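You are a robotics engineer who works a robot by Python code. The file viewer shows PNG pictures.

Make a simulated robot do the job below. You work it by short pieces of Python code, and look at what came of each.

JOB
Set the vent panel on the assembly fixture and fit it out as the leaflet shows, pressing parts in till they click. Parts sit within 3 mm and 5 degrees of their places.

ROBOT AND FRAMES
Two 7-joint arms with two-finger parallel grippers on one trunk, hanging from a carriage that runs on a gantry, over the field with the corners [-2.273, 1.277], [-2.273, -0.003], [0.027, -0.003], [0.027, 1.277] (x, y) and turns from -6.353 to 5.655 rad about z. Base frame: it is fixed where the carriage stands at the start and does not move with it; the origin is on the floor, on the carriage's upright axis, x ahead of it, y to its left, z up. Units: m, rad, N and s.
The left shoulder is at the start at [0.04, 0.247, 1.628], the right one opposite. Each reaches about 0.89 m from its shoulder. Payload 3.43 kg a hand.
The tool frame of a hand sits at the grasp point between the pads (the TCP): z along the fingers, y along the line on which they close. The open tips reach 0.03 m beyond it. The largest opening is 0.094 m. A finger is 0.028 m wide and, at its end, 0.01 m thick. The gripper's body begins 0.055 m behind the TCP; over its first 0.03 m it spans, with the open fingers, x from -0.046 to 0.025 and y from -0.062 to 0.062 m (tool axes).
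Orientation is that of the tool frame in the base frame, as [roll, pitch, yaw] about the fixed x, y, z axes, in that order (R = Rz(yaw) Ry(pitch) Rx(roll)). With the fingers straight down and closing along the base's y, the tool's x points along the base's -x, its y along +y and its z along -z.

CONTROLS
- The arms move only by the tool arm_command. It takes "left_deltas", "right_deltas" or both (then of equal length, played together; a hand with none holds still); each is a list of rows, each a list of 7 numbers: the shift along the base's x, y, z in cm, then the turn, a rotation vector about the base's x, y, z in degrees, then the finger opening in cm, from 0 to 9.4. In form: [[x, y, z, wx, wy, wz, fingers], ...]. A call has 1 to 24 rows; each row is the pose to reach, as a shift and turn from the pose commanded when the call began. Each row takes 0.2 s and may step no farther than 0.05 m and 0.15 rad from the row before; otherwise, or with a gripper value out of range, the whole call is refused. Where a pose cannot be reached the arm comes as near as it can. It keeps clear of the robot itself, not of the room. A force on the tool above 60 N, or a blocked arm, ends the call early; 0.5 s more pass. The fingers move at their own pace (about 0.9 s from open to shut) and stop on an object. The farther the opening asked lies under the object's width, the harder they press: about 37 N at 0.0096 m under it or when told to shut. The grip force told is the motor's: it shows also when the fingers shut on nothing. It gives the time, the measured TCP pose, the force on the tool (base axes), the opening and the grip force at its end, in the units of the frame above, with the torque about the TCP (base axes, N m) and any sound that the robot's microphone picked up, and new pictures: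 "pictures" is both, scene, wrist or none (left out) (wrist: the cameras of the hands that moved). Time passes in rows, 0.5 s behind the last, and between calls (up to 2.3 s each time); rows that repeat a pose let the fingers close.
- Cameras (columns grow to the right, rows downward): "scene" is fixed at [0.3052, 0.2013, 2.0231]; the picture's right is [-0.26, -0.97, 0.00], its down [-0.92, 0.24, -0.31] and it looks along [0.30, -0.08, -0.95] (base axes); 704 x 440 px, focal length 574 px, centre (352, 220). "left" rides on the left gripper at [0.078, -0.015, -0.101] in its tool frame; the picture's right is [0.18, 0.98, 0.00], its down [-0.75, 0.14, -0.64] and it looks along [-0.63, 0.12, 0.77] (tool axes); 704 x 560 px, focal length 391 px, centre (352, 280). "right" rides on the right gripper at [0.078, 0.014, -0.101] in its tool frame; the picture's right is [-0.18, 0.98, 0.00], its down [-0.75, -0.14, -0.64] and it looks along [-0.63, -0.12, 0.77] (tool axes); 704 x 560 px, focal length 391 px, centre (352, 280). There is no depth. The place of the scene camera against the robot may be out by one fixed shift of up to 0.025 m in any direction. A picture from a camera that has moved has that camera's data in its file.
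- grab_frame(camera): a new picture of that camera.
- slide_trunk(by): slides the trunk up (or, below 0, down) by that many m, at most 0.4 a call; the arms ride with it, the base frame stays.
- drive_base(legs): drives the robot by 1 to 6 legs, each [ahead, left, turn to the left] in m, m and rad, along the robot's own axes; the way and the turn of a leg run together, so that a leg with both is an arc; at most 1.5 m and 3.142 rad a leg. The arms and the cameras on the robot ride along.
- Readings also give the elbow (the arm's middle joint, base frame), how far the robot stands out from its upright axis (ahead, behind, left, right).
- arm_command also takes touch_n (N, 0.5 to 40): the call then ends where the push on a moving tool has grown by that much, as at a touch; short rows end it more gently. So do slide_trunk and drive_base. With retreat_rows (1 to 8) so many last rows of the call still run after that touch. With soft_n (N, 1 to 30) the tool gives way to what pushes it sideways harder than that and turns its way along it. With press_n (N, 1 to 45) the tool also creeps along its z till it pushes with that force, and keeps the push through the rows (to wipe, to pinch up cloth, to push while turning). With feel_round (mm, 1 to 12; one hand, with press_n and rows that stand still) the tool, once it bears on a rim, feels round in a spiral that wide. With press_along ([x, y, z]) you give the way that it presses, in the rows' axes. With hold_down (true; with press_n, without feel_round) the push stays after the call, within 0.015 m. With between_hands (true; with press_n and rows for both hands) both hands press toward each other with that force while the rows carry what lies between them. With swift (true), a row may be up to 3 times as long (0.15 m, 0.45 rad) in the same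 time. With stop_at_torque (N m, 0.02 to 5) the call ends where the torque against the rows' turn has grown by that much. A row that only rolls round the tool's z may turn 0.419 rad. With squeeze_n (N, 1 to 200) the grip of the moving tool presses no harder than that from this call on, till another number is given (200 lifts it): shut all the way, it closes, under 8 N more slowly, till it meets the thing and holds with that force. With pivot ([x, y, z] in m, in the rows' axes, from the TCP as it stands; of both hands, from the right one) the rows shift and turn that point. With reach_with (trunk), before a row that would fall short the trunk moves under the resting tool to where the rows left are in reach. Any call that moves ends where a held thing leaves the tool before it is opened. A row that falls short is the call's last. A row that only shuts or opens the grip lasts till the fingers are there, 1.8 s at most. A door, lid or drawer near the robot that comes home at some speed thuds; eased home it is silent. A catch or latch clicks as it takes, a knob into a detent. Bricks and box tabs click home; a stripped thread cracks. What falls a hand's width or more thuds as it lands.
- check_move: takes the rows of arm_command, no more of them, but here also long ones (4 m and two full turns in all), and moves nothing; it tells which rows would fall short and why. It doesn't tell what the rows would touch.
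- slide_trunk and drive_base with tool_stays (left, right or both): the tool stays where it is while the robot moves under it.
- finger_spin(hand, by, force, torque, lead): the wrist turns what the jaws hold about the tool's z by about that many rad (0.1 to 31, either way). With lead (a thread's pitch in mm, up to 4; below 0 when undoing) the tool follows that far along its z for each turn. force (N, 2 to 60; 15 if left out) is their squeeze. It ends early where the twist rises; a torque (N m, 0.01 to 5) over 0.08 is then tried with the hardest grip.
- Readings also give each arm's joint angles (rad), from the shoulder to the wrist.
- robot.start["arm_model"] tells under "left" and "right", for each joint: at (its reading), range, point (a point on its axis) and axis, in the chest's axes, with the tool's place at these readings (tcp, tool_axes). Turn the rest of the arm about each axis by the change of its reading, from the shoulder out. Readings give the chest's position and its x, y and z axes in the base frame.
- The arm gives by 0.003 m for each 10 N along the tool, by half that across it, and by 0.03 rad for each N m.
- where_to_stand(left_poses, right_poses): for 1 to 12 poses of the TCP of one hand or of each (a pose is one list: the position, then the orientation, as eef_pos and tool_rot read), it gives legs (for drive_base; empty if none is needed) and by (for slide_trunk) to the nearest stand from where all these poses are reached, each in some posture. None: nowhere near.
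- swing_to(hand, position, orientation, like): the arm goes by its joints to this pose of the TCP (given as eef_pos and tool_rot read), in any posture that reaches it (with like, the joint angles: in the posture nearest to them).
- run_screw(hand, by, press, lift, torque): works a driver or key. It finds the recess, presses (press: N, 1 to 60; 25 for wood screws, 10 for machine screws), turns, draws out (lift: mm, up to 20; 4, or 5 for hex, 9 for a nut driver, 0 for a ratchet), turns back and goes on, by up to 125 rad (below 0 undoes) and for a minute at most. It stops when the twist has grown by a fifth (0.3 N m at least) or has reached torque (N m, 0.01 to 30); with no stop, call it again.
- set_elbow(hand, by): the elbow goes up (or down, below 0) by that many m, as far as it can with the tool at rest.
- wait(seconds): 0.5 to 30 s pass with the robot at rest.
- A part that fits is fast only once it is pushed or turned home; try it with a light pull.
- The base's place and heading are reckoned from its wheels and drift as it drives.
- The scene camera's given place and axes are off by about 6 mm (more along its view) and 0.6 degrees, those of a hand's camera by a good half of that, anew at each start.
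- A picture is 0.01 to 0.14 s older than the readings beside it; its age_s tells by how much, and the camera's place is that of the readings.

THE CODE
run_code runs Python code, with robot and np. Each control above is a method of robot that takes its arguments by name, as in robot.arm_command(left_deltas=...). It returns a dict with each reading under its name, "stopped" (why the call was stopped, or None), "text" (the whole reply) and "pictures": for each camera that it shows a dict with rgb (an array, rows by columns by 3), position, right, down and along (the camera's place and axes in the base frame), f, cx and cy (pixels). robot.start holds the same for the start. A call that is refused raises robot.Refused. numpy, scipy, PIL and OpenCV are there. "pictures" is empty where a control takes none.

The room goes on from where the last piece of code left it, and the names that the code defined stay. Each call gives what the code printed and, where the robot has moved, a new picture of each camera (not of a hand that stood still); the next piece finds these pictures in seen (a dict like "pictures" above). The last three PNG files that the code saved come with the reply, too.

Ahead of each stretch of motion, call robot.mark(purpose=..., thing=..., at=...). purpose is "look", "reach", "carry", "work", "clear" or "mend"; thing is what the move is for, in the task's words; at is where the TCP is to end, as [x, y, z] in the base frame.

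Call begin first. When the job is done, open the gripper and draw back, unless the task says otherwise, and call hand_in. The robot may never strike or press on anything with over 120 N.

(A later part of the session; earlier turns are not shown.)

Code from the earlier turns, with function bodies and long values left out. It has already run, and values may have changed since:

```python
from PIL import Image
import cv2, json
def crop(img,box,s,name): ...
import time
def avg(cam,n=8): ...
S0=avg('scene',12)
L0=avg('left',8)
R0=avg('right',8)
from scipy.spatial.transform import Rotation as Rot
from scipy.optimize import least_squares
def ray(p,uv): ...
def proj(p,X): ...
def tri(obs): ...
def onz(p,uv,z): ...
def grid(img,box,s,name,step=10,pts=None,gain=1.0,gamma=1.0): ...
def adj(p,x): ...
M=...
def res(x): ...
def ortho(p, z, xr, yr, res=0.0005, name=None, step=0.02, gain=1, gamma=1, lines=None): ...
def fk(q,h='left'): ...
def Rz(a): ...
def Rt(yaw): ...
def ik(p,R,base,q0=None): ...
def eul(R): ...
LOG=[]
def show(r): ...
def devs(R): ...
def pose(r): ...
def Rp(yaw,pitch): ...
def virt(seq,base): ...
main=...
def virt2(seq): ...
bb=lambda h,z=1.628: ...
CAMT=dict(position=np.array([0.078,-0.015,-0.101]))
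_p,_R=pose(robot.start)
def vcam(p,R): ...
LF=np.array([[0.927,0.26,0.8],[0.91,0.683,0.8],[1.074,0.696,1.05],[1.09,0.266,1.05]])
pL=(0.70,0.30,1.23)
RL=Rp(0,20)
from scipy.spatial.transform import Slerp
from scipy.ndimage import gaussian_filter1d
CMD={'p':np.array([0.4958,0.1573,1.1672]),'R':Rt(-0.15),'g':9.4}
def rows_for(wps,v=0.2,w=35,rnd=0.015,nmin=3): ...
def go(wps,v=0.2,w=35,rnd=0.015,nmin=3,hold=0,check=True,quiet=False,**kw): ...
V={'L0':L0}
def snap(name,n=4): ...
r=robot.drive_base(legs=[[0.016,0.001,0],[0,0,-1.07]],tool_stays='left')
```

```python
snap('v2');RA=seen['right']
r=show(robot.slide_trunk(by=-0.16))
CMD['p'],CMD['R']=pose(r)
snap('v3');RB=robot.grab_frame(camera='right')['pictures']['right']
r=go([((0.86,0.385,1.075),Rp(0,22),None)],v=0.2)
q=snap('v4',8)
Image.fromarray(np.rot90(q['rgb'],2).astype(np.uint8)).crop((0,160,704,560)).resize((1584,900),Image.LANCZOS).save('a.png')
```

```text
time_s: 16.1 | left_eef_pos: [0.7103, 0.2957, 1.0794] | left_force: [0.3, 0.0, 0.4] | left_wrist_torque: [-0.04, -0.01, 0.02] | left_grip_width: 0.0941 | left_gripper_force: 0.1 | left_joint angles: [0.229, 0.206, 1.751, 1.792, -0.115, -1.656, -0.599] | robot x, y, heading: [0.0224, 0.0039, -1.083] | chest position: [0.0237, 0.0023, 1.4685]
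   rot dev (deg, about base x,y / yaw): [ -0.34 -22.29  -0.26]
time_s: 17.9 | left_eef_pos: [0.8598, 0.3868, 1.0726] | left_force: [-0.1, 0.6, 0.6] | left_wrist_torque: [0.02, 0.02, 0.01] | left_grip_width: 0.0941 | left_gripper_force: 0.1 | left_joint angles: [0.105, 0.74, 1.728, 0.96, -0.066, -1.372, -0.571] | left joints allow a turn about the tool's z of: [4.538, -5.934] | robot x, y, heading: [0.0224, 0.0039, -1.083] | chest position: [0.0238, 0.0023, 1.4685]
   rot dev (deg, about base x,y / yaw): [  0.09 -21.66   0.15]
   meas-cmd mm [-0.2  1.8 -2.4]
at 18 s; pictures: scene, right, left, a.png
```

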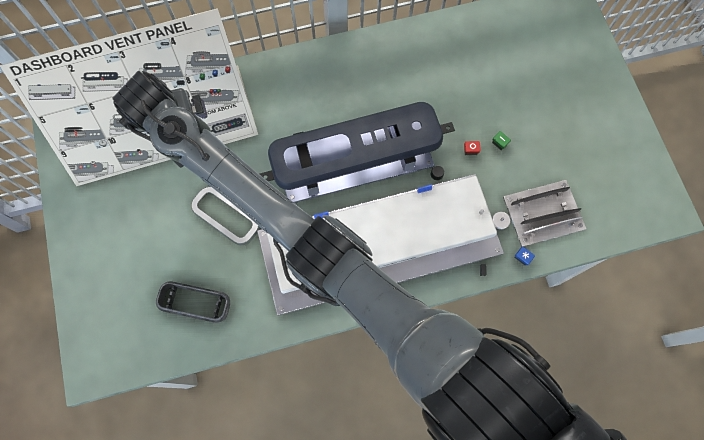

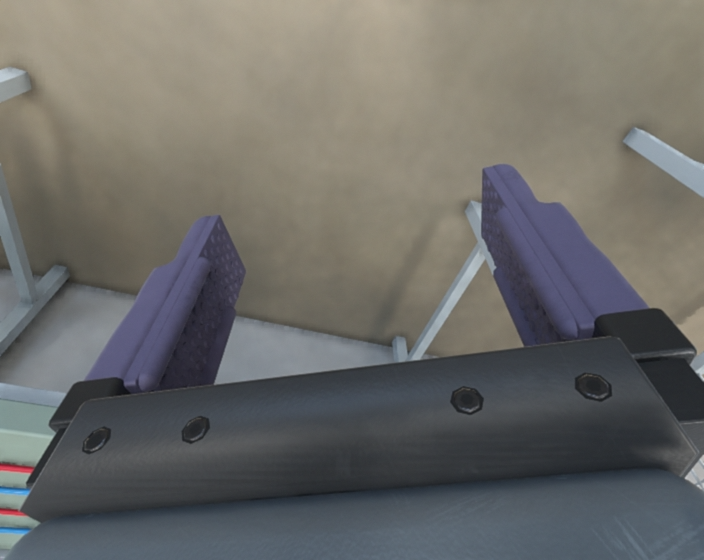

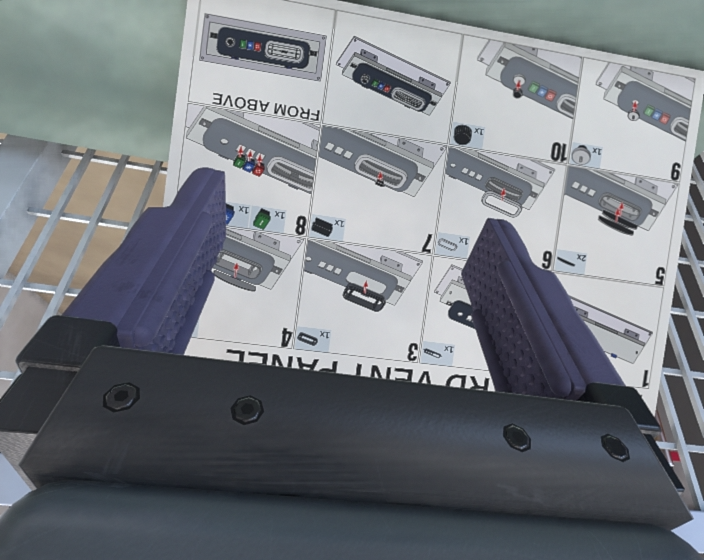

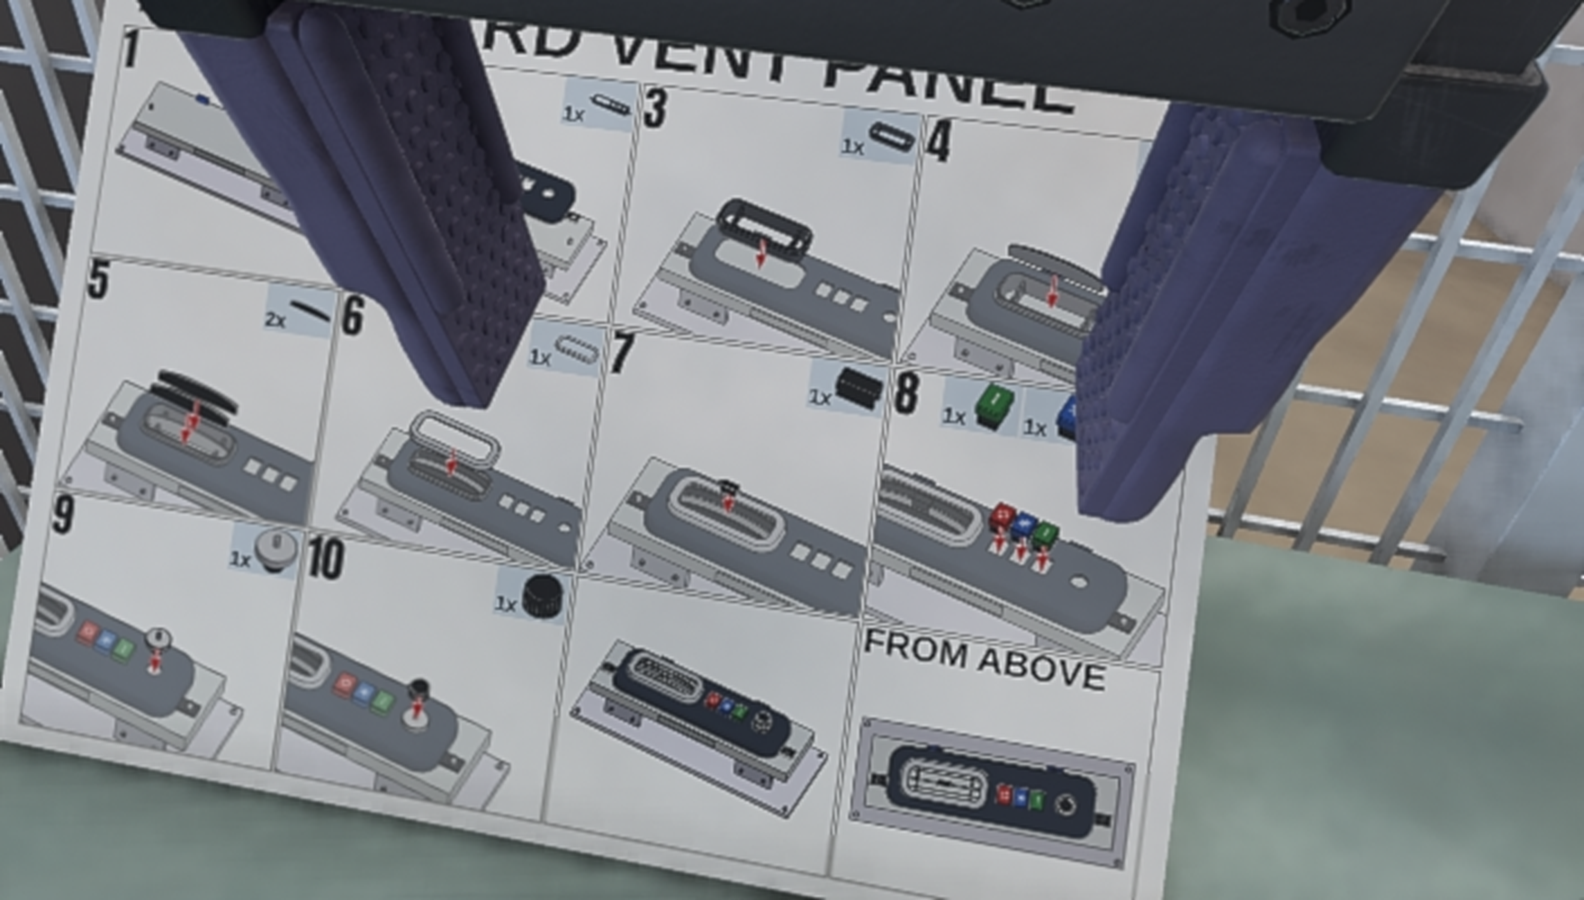

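```python
im=np.rot90(V['v4']['rgb'],2)
def tile(img,boxes,s,name,cols=2,gain=1.2,gamma=0.8):
    a=255*np.clip(img*gain/255,0,1)**gamma
    I=Image.fromarray(a.astype(np.uint8));ts=[I.crop(b).resize((int((b[2]-b[0])*s),int((b[3]-b[1])*s)),Image.LANCZOS) for b in boxes]
    w=max(t.width for t in ts);h=max(t.height for t in ts)
    O=Image.new('RGB',(w*cols,h*(-(-len(ts)//cols))))
    for i,t in enumerate(ts):O.paste(t,(w*(i%cols),h*(i//cols)))
    O.save(name)
tile(im,[(372,470,512,550),(245,440,385,525)],9,'a.png',1)
tile(im,[(295,240,385,310),(415,258,505,328),(35,315,125,385),(160,330,250,400)],8,'b.png')
tile(im,[(355,315,405,355),(95,385,145,425),(215,405,265,445),(300,368,350,408),(430,378,480,418),(415,320,465,360)],10,'c.png',3)
```

```text
at 18 s; pictures: a.png, b.png, c.png
```

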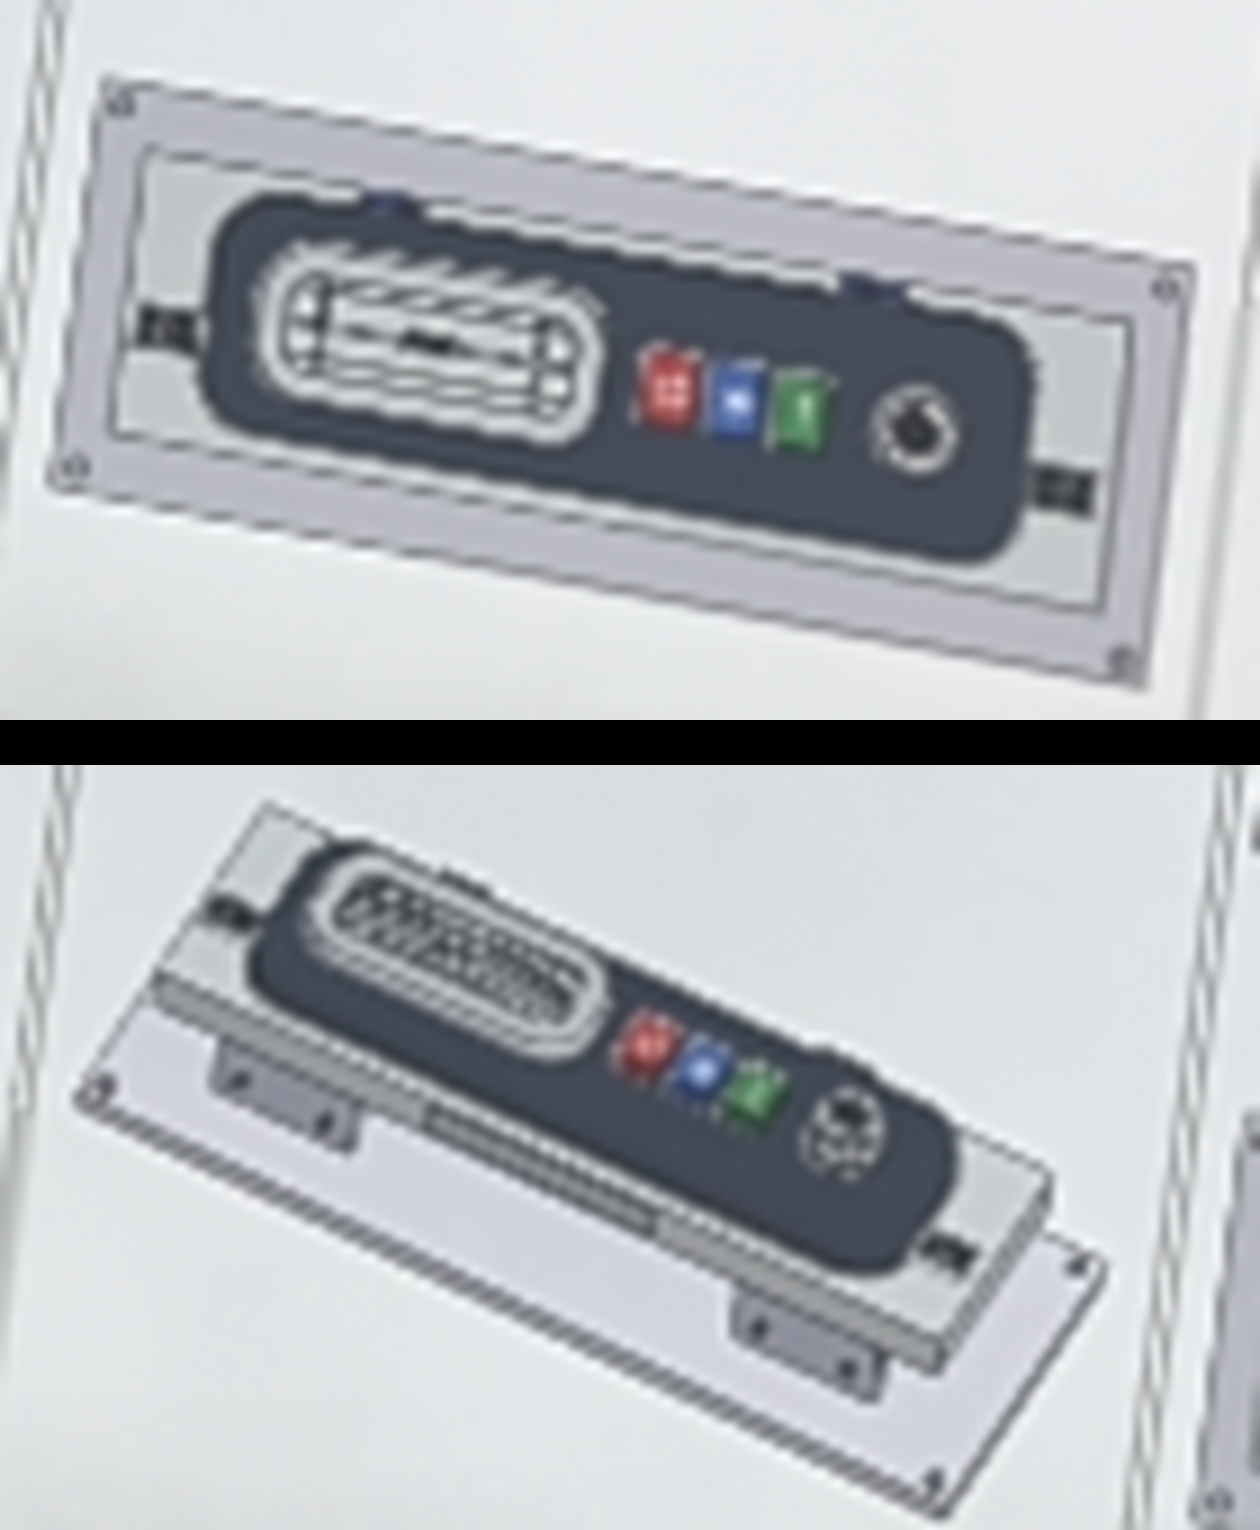

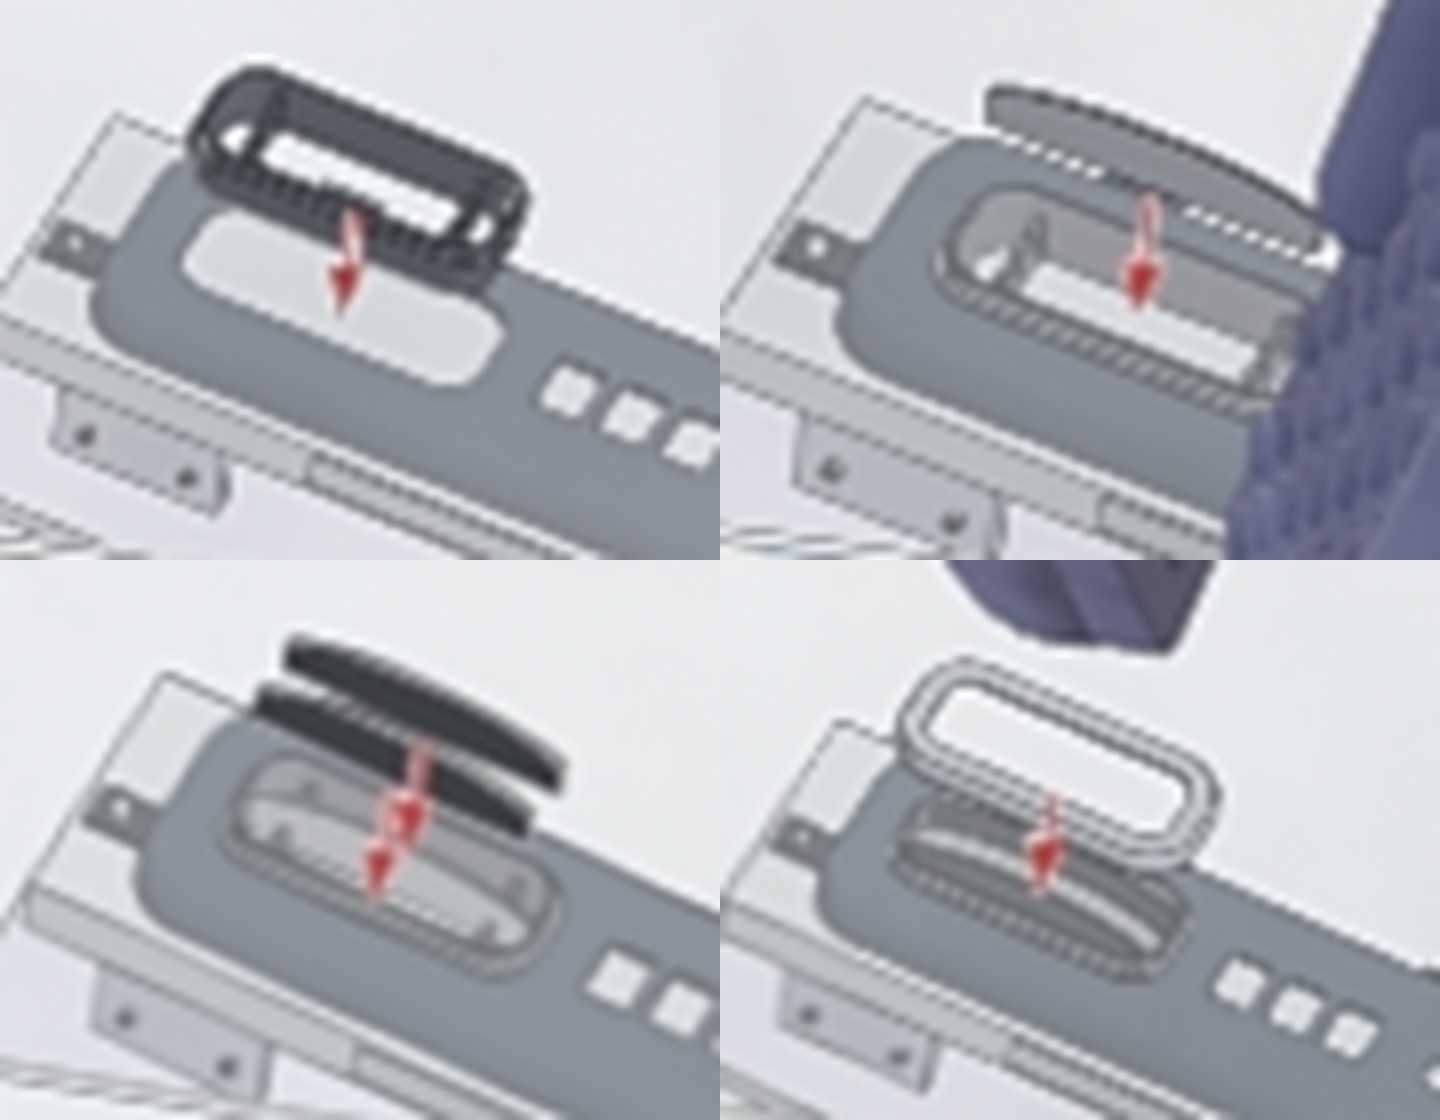

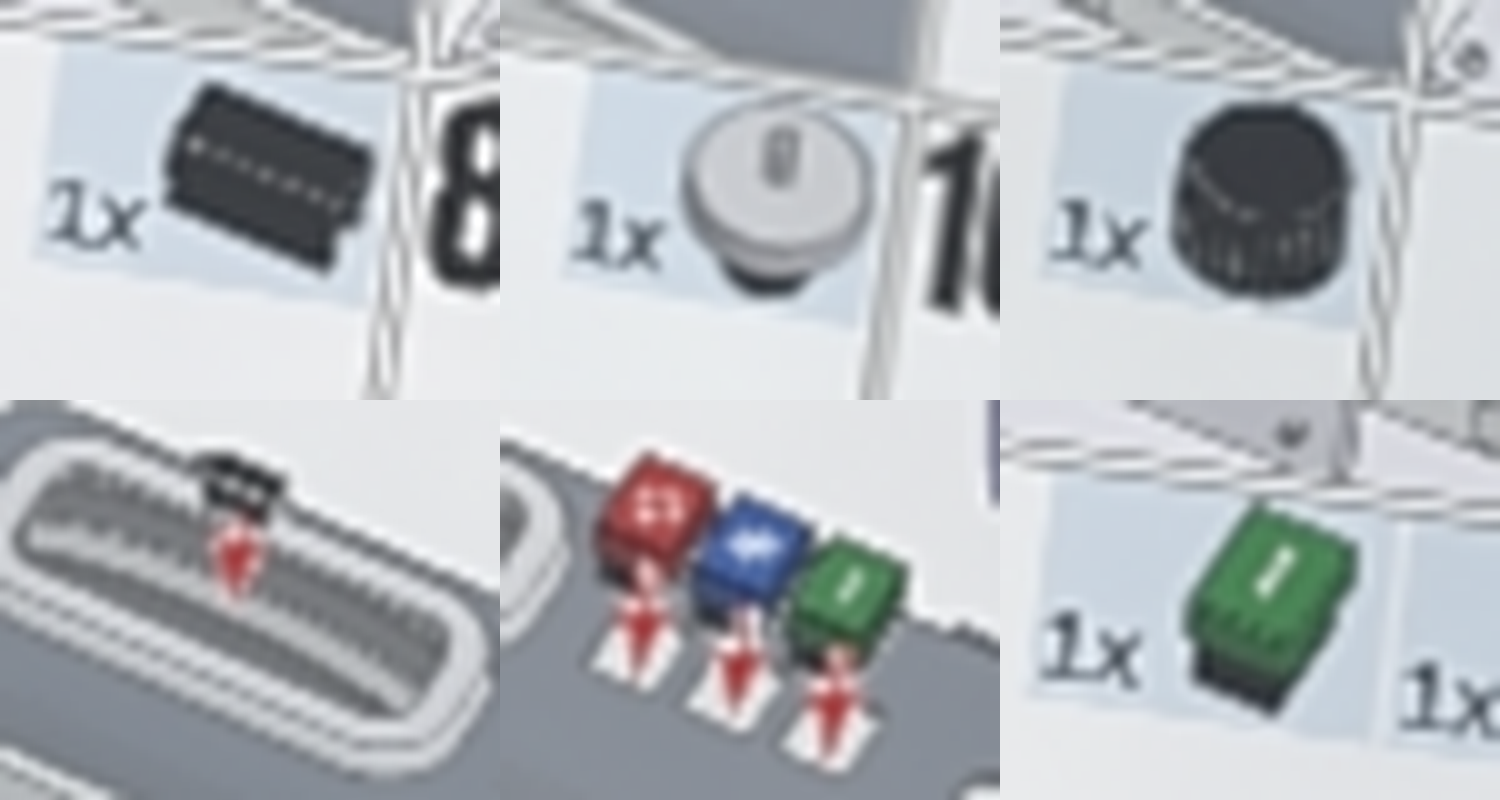

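```python
robot.mark(purpose='reach',thing='vent panel',at=[0.765,0.10,0.89])
r=go([((0.77,0.24,1.06),Rt(-90),None)],v=0.2,w=38)
snap('v5')
for k,q in V.items():
    p,R=pose(q['rd']);print(k,(R.T@(q['position']-p)*1000).round(1),R.T@q['along'],R.T@q['right'])
```

```text
time_s: 21.3 | left_eef_pos: [0.7691, 0.2415, 1.0583] | left_force: [0.4, 0.0, 0.1] | left_wrist_torque: [0.0, -0.04, 0.0] | left_grip_width: 0.0941 | left_gripper_force: 0.0 | left_joint angles: [0.215, 0.492, 1.587, 1.312, -0.789, -1.892, -1.309] | left joints allow a turn about the tool's z of: [2.094, -1.047] | robot x, y, heading: [0.0224, 0.0039, -1.083] | chest position: [0.0237, 0.0023, 1.4685]
   rot dev (deg, about base x,y / yaw): [  0.23   0.03 -89.99]
   meas-cmd mm [-0.9  1.5 -1.7]
L0 [ 77.1 -13.1 -99.6] [-0.6298  0.117   0.7679] [0.1842 0.9829 0.0013]
v1 [  77.4  -14.3 -101.5] [-0.6323  0.1189  0.7655] [0.1851 0.9827 0.0001]
v2 [  76.9  -13.7 -100.9] [-0.6289  0.1191  0.7683] [ 0.1852  0.9827 -0.0007]
v3 [ 77.9 -13.1 -99.4] [-0.6321  0.1203  0.7654] [ 0.1842  0.9829 -0.0023]
v4 [ 76.9 -14.7 -99.8] [-0.6313  0.1162  0.7668] [0.1832 0.983  0.002 ]
v5 [  77.2  -15.4 -100.2] [-0.6316  0.1181  0.7662] [0.1843 0.9828 0.0004]
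at 21 s; pictures: scene, left
```

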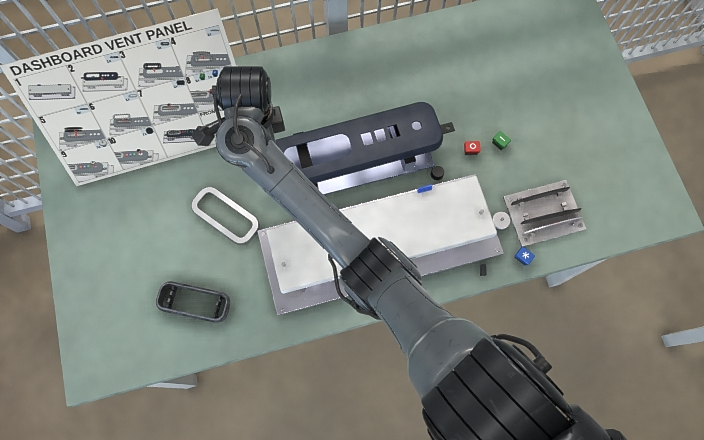

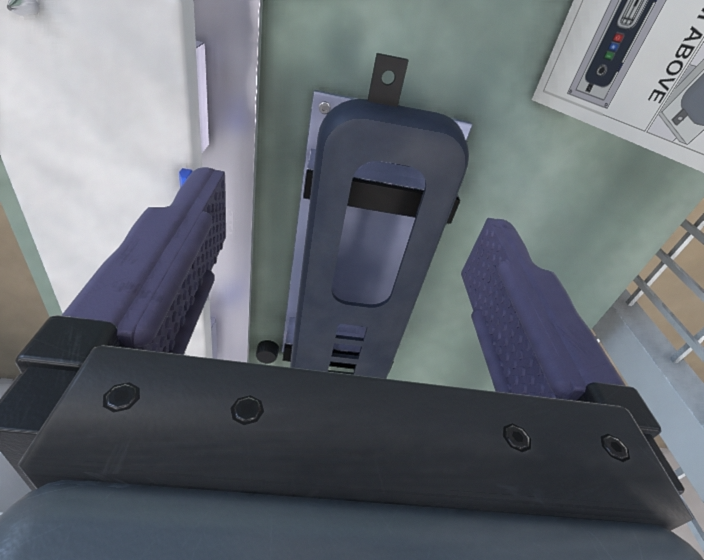

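```python
grid(V['v5']['rgb'],(280,40,490,240),6,'a.png',gamma=0.7)
grid(V['v5']['rgb'],(240,210,460,390),6,'b.png',gamma=0.7)
grid(L0['rgb'],(0,90,400,360),3.8,'c.png',step=20,gamma=0.7)
```

```text
at 21 s; pictures: a.png, b.png, c.png
```

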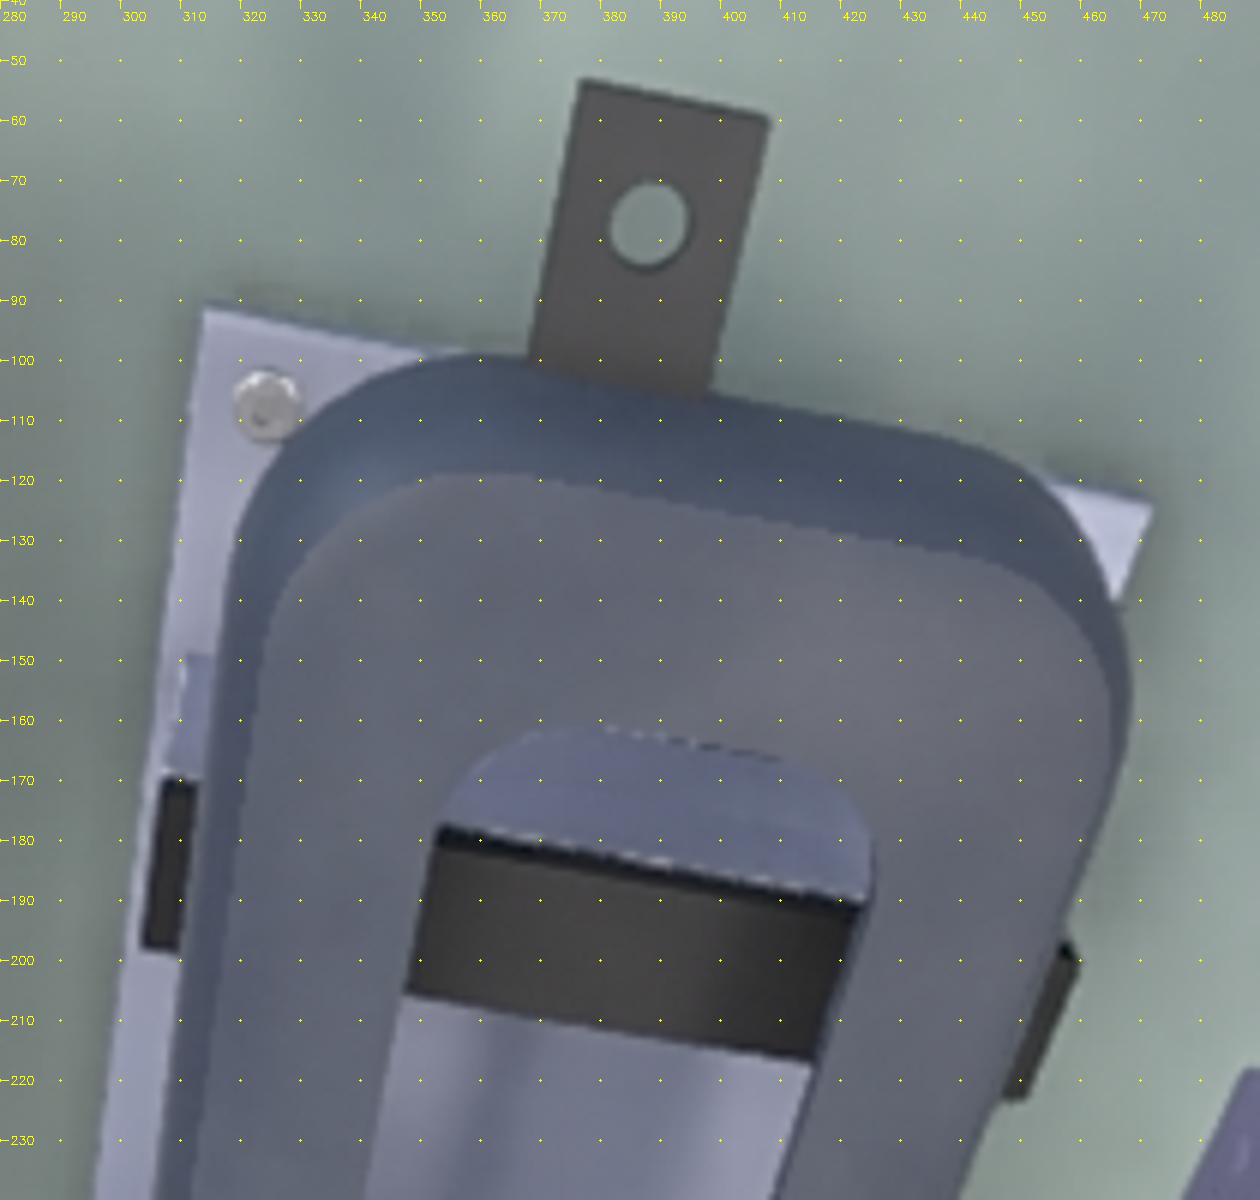

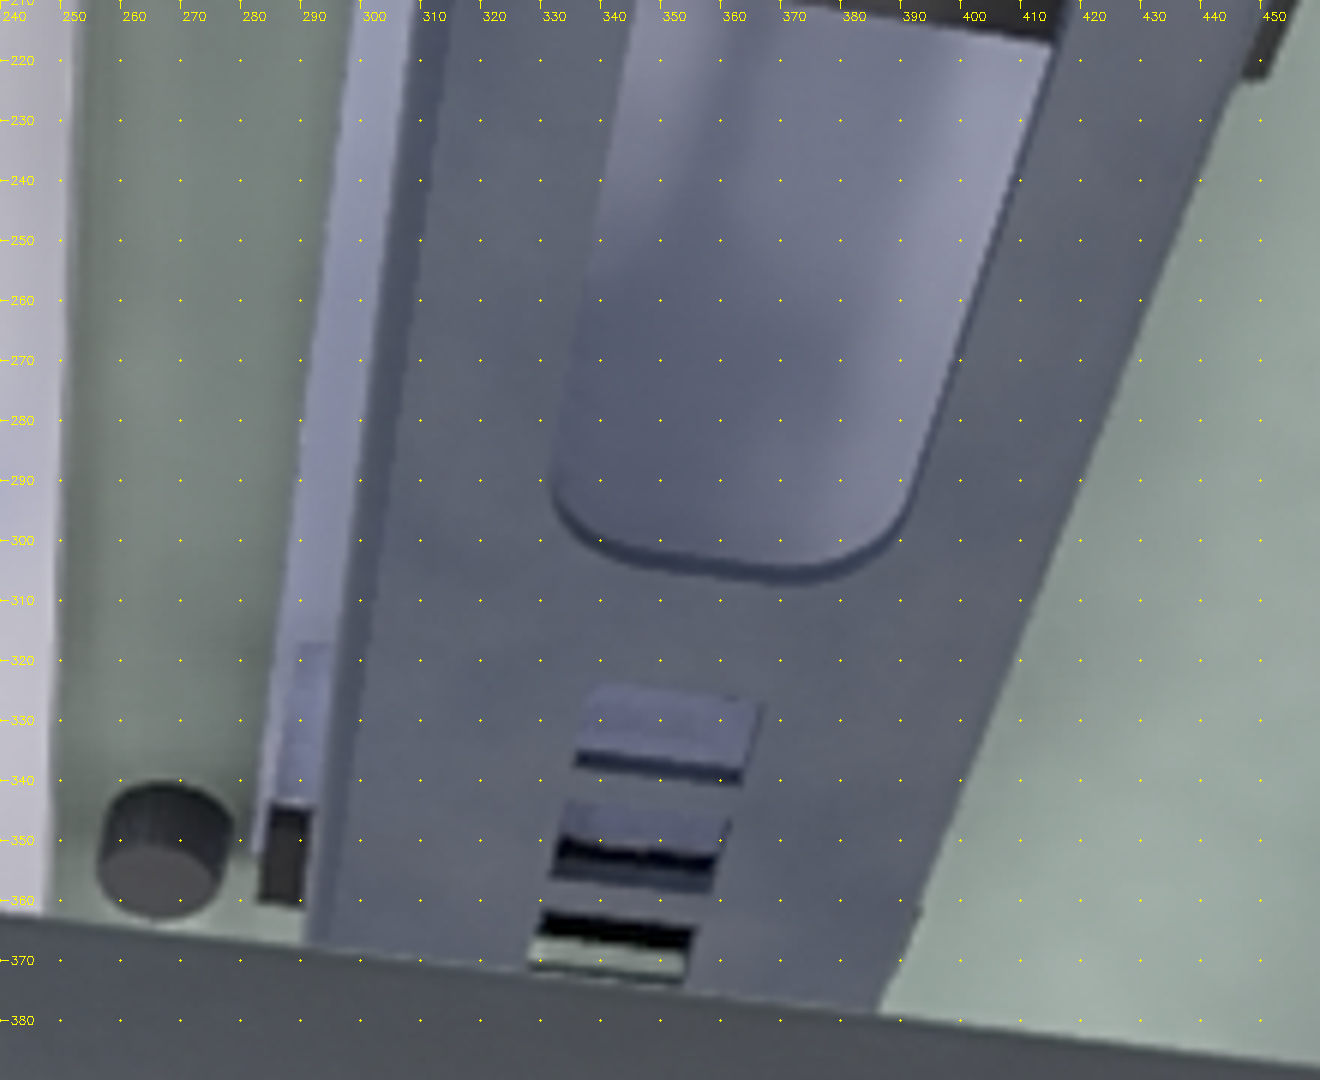

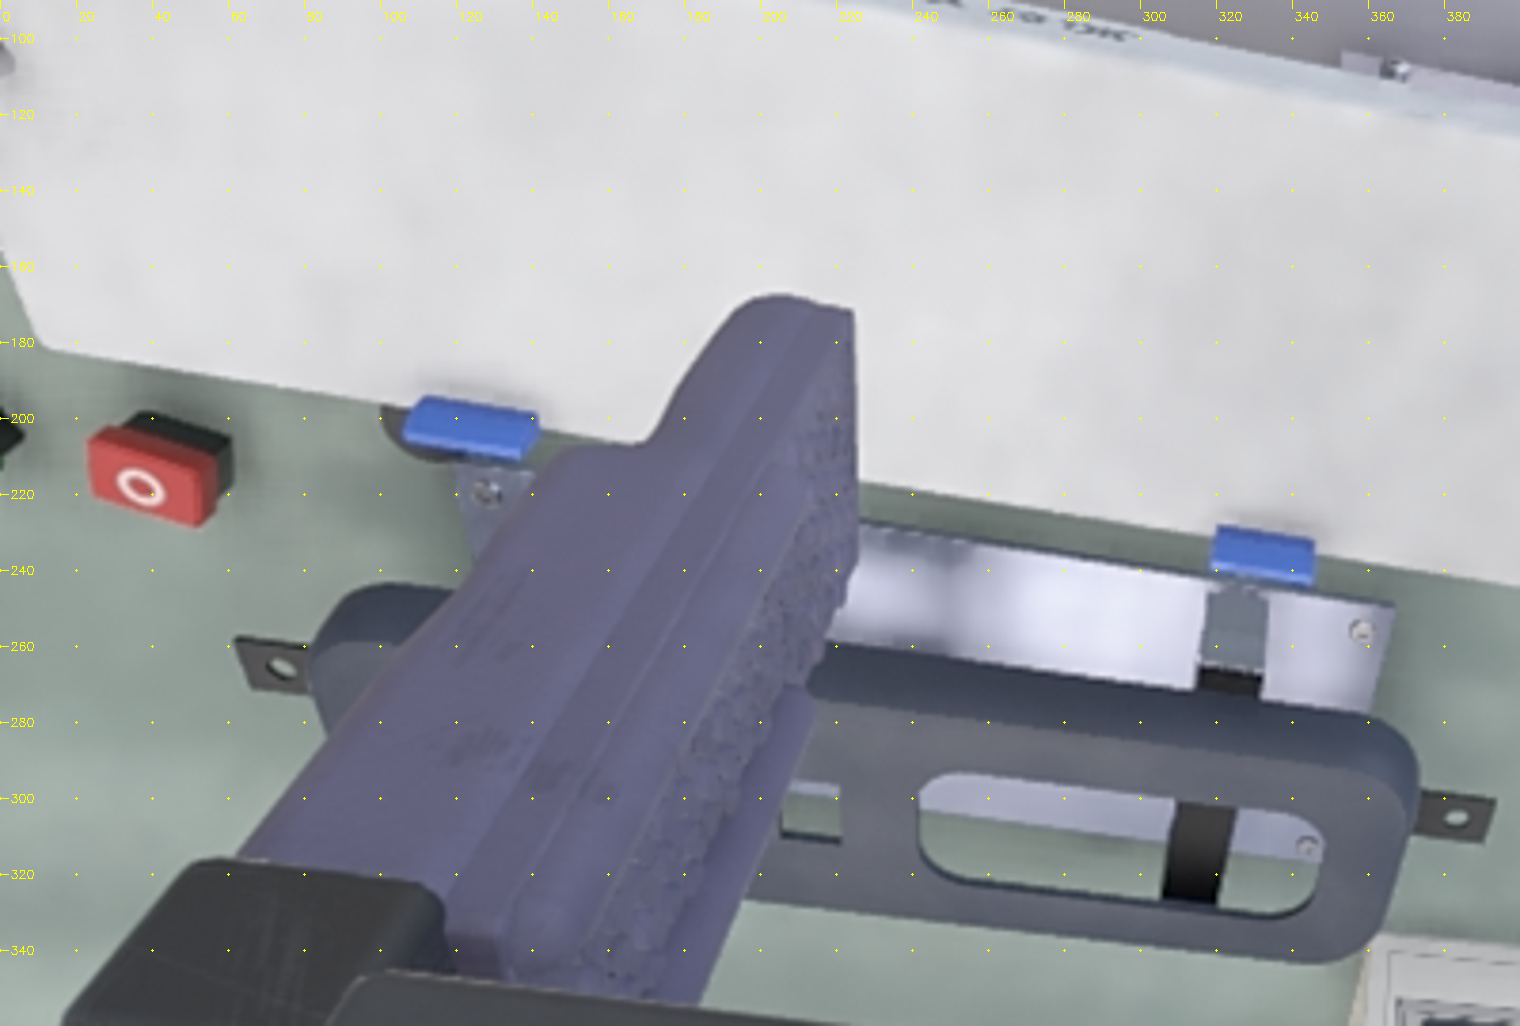

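```python
from scipy.sparse import lil_matrix
def camR(q):
    U,_,Vt=np.linalg.svd(np.stack([q['right'],q['down'],q['along']],1));return U@Vt
# nominal mount from the readings
def nominal():
    ts=[];Rs=[]
    for k,q in V.items():
        p,R=pose(q['rd']);ts.append(R.T@(q['position']-p));Rs.append(R.T@camR(q))
    return np.mean(ts,0),Rot.from_matrix(np.array(Rs)).mean().as_matrix()
tN,RN=nominal();print(tN,RN)
tN=np.array([0.0776,-0.0146,-0.1006])
def toolpose(q):
    p,R=pose(q['rd']);R2=camR(q)@RN.T;Rm=Rot.from_matrix(np.array([R,R2])).mean().as_matrix()
    return (p+q['position']-Rm@tN)/2,Rm
def mkcam(p,R,he,q=None):
    Rc=R@Rot.from_rotvec(he[3:6]).as_matrix()@RN
    c=dict(position=p+R@(tN+he[:3]),right=Rc[:,0],down=Rc[:,1],along=Rc[:,2],f=390.9*(1+(he[6] if len(he)>6 else 0)),cx=352.,cy=280.,tp=p,tR=R)
    if q is not None:c['rgb']=q['rgb']
    return c
mask=np.full((560,704),255,np.uint8)
cv2.fillPoly(mask,[np.array([(0,340),(50,305),(140,200),(195,160),(232,165),(232,250),(195,345),(485,375),(455,270),(485,210),(520,220),(565,270),(630,380),(704,420),(704,560),(0,560)])],0)
sift=cv2.SIFT_create(contrastThreshold=0.02,enable_precise_upscale=True)
def feats(q,m=mask):
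    g=cv2.cvtColor(q['rgb'].astype(np.uint8),cv2.COLOR_RGB2GRAY);return sift.detectAndCompute(g,m)
F={k:feats(V[k]) for k in V}
OBS={}
for a in ['L0','v1','v2','v3','v5']:
    ms=cv2.BFMatcher().knnMatch(F['v4'][1],F[a][1],k=2)
    ms=[m for m,n in ms if m.distance<0.7*n.distance]
    if len(ms)<8: print(a,len(ms));continue
    A=np.array([F['v4'][0][m.queryIdx].pt for m in ms]);B=np.array([F[a][0][m.trainIdx].pt for m in ms])
    H,inl=cv2.findHomography(A,B,cv2.RANSAC,0.7);print(a,len(ms),inl.sum())
    for m,aa,b,i in zip(ms,A,B,inl.ravel()):
        if i: OBS.setdefault('s%d_%d'%tuple(aa),{'v4':tuple(aa+0.5)})[a]=tuple(b+0.5)
print(len(OBS))
grid(V['v5']['rgb'],(0,0,270,220),5,'a.png',gamma=1.2)
grid(S0['rgb'],(255,95,455,215),7,'b.png',gamma=0.7)
```

```text
[ 0.0772 -0.014  -0.1002] [[ 0.1844 -0.7535 -0.631 ]
 [ 0.9829  0.1415  0.1183]
 [ 0.0001 -0.642   0.7667]]
L0 19 6
v1 234 139
v2 229 122
v3 237 139
v5 55 19
214
at 21 s; pictures: a.png, b.png
```

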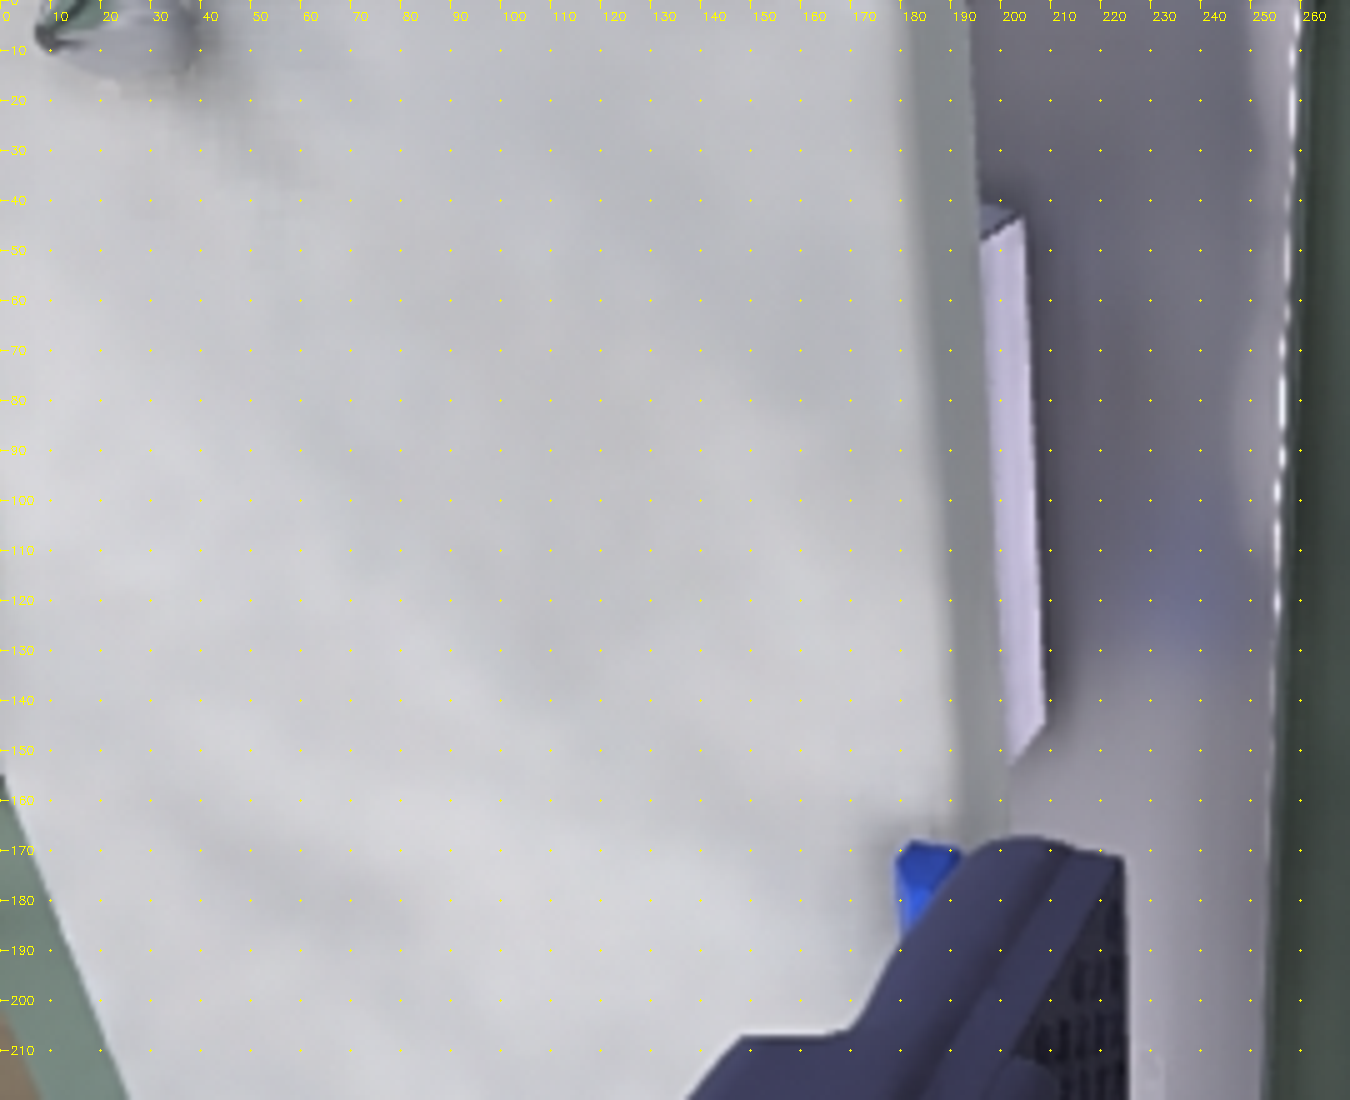

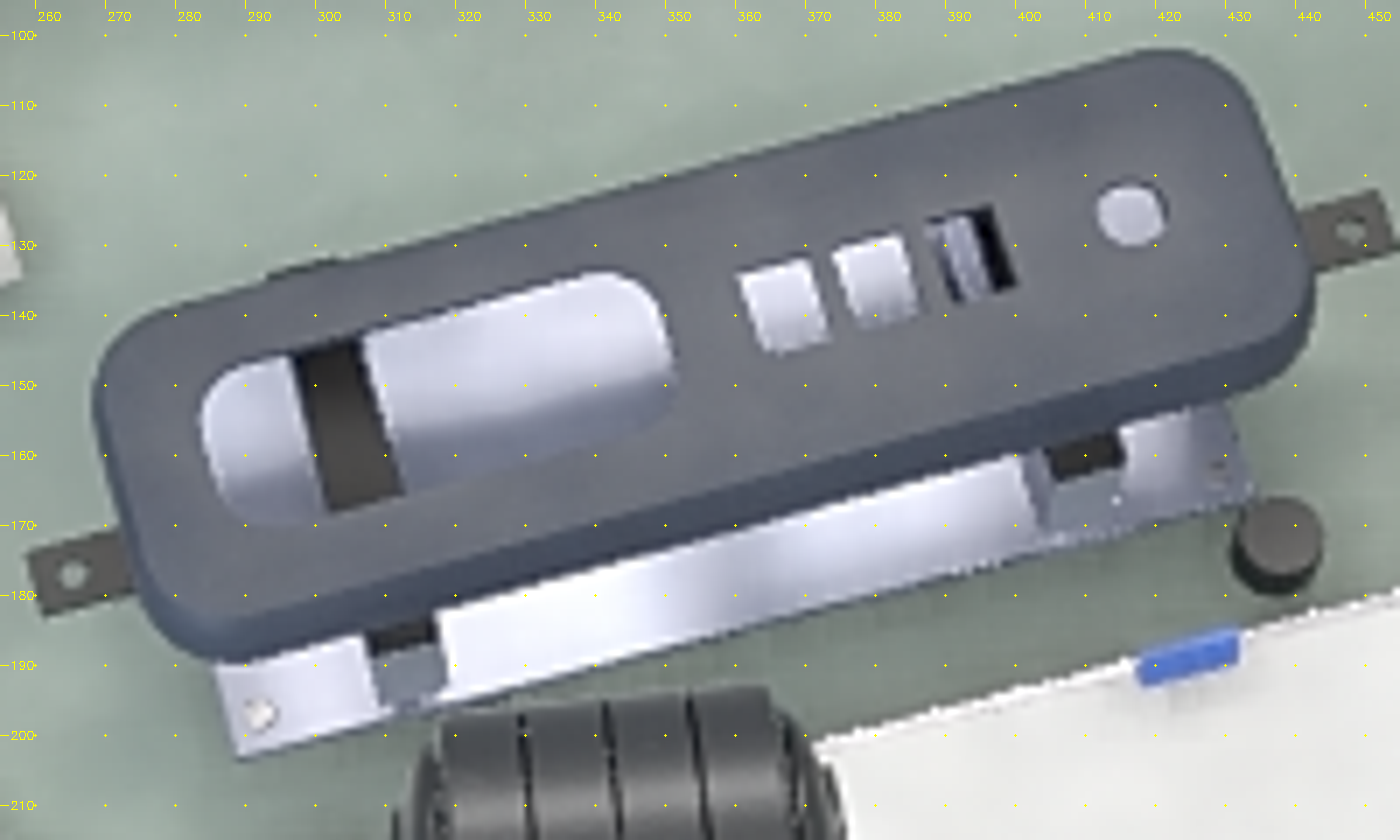

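```python
ren=dict(L='L0',S='S',R='R0')
for n,o in M.items(): OBS[n]={ren[k]:uv for k,uv in o.items()}
del OBS['lpin']
def add(view,**kw):
    for n,uv in kw.items(): OBS.setdefault(n,{})[view]=uv
add('v5',ltab=(388.2,77.3),standscrew=(324.5,107.8),standcorner=(313.7,91.5),leafcorner=(532.5,99.5),tabc1=(376.5,53.3),tabc2=(408.5,59.8),h1a=(338,323.7),h1b=(367,326.5),h1c=(363.6,341),h1d=(335.5,338),knob=(266.5,357),lpintip=(9.5,7),padc=(307,169.5),padd=(303.4,198.2))
add('L0',tabc1=(393.6,300),tabc2=(390.3,311.8),h1a=(221,296.8),h1b=(221.6,312),lpintip=(440.5,192.5),padc=(332,267),padd=(315,265.5),standscrewR=(128,219.5))
add('S',tabc1=(261.2,183.2),tabc2=(258.5,174),h1a=(364.3,146.3),h1b=(360.3,133.9),h1c=(370,131.6),h1d=(374,143.6),knob=(437.7,171.8),padc=(307.7,189.2),padd=(317.9,186.5),standscrewR=(428.8,161.6))
PRE={'L0','v1'}
BA={}
def bundle(sp=0.0005,sr=0.0012,verbose=True,extra=None,fs=1e-5):
    views=[k for k in V if any(k in o for o in OBS.values())];names=[n for n,o in OBS.items() if len(o)>1]
    TP={k:toolpose(V[k]) for k in views}
    nv=len(views);ng=7+3+6+6+6*nv
    def cams(x):
        he=x[:7];D=Rot.from_rotvec([0,0,x[9]]).as_matrix();dt=np.r_[x[7:9],0];Cs={}
        for i,k in enumerate(views):
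            p,R=TP[k];e=x[22+6*i:28+6*i];p=p+e[:3];R=Rot.from_rotvec(e[3:]).as_matrix()@R
            if k in PRE:p=D@p+dt;R=D@R
            Cs[k]=mkcam(p,R,he,V[k])
        Cs['S']=adj(S0,x[10:16]);c=adj(R0,x[16:22])
        for kk in('position','right','down','along'):c[kk]=D@c[kk]
        c['position']=c['position']+dt;Cs['R0']=c
        return Cs
    x0=np.zeros(ng)
    if 'x' in BA:x0[:22]=BA['x'][:22]
    Cs=cams(x0);X0=np.array([tri([(Cs[k],uv) for k,uv in OBS[n].items()])[0] for n in names])
    idx={k:[i for i,n in enumerate(names) if k in OBS[n]] for k in Cs};UV={k:np.array([OBS[names[i]][k] for i in idx[k]]) for k in Cs}
    sig=np.array([.002]*3+[.004]*3+[fs]+[.003,.003,.01]+[.016]*3+[.007]*3+[.002]*3+[.004]*3+([sp]*3+[sr]*3)*nv)
    def f(x):
        Cs=cams(x);X=x[ng:].reshape(-1,3)
        r=np.concatenate([((proj(Cs[k],X[idx[k]])-UV[k])/0.4).ravel() for k in Cs])
        r=np.sign(r)*np.sqrt(2*2.25*(np.sqrt(1+r*r/2.25)-1))
        e=extra(dict(zip(names,X)),Cs,x) if extra else []
        return np.r_[r,x[:ng]/sig,e]
    s=least_squares(f,np.r_[x0,X0.ravel()],method='lm',x_scale=0.001,max_nfev=40000)
    x=s.x;BA.update(x=x,he=x[:7],C=cams(x),X=dict(zip(names,x[ng:].reshape(-1,3))))
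    cov=np.linalg.pinv(s.jac.T@s.jac);sd=np.sqrt(np.diag(cov))
    print('cost',s.cost,'he',(x[:7]*1000).round(1),'sd',(sd[:7]*1000).round(1),'drift',(x[7:10]*1000).round(1),'S',(x[10:16]*1000).round(1))
    if verbose:
        for i,k in enumerate(views):print(k,(x[22+6*i:28+6*i]*1000).round(1),'rms',np.sqrt(np.mean((proj(BA['C'][k],x[ng:].reshape(-1,3)[idx[k]])-UV[k])**2)).round(2))
        for n in names:
            if not(n[0]=='s' and n[1].isdigit()):print('%-12s'%n,BA['X'][n],{k:float(np.linalg.norm(proj(BA['C'][k],BA['X'][n])-uv).round(1)) for k,uv in OBS[n].items()})
ks=[n for n in OBS if n[0]=='s' and n[1].isdigit()]
for i,n in enumerate(ks):
    if not('v5' in OBS[n] or 'L0' in OBS[n] or (len(OBS[n])>=4 and i%2==0)): del OBS[n]
print(len(OBS))
t=time.time();bundle();print(time.time()-t)
```

```text
69
cost 9248.12450985097 he [ 19.  -11.1  16.7 -36.2 -42.5 -13.2  -0. ] sd [0.8 1.  1.8 2.  1.9 1.9 0. ] drift [-11.    1.5  -5.9] S [-40.8   7.2  15.9   3.8  -4.1 -10.4]
L0 [-2.5  1.8  7.8 -1.9 -2.  -2.3] rms 100.18
v1 [ 2.1 -1.6 -4.9 -0.1 -6.   5.1] rms 65.67
v2 [-1.3 -2.  -5.1 -2.6  1.3 -0.9] rms 65.88
v3 [ 1.9  0.1 -0.9  1.2  6.6  2.2] rms 10.2
v4 [ 1.   2.3  4.   4.2 -6.2  3.1] rms 22.19
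v5 [-1.3 -0.4 -1.1  1.4  0.3 -4.2] rms 0.5
basecorner   [0.493  0.317  0.8072] {'L0': 0.0, 'S': 0.1}
basescrew    [0.5052 0.3081 0.8033] {'L0': 0.1, 'S': 0.2}
ltab         [0.7878 0.2692 0.8613] {'L0': 0.6, 'S': 0.2, 'v5': 0.3}
rtab         [ 0.8051 -0.1674  0.8373] {'L0': 0.1, 'S': 0.2}
redO         [ 0.7609 -0.2197  0.8002] {'L0': 0.1, 'S': 0.2}
plateNL      [0.5227 0.2922 0.8809] {'L0': 0.2, 'S': 0.7}
plateFL      [0.656  0.2916 0.8895] {'L0': 0.2, 'S': 0.3}
plateFR      [ 0.6633 -0.1827  0.8636] {'L0': 0.3, 'S': 1.1}
standscrew   [0.7506 0.2229 0.8031] {'L0': 1.9, 'S': 0.5, 'v5': 0.5}
standcorner  [0.74   0.2325 0.7975] {'L0': 3.1, 'S': 1.0, 'v5': 0.8}
leafcorner   [0.9123 0.2647 0.8191] {'L0': 1.5, 'S': 1.7, 'v5': 0.5}
blue         [ 0.4716 -0.233   0.8346] {'R0': 0.2, 'S': 0.7}
rackcorner   [ 0.4958 -0.2416  0.8109] {'R0': 0.1, 'S': 0.2}
rackscrew    [ 0.5062 -0.2522  0.8136] {'R0': 0.2, 'S': 0.7}
shaft        [ 0.5592 -0.2103  0.8407] {'R0': 0.2, 'S': 0.5}
tablecorner  [ 0.4225 -0.6418  0.812 ] {'R0': 0.1, 'S': 0.2}
baseNR       [ 0.4908 -0.194   0.814 ] {'R0': 0.0, 'S': 0.1}
tabc1        [0.7769 0.2814 0.8603] {'v5': 0.1, 'L0': 0.3, 'S': 0.3}
tabc2        [0.7974 0.2823 0.8645] {'v5': 0.2, 'L0': 0.4, 'S': 0.4}
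h1a          [0.7938 0.0393 0.8767] {'v5': 0.0, 'L0': 0.1, 'S': 0.1}
h1b          [0.8244 0.0395 0.8767] {'v5': 0.4, 'L0': 0.3, 'S': 0.6}
h1c          [0.8254 0.017  0.8774] {'v5': 0.0, 'S': 0.0}
h1d          [0.795  0.0165 0.8768] {'v5': 0.1, 'S': 0.1}
knob         [ 0.7205 -0.1179  0.8117] {'v5': 0.4, 'S': 2.0}
lpintip      [0.5801 0.2722 0.8905] {'v5': 0.2, 'L0': 4.9}
padc         [0.7429 0.1851 0.8432] {'v5': 0.1, 'L0': 0.3, 'S': 0.4}
padd         [0.7427 0.1605 0.8464] {'v5': 0.6, 'L0': 0.6, 'S': 0.9}
standscrewR  [ 0.7603 -0.1119  0.7764] {'L0': 0.2, 'S': 0.6}
259.44761848449707
at 21 s; pictures: none, as the robot has not moved
```

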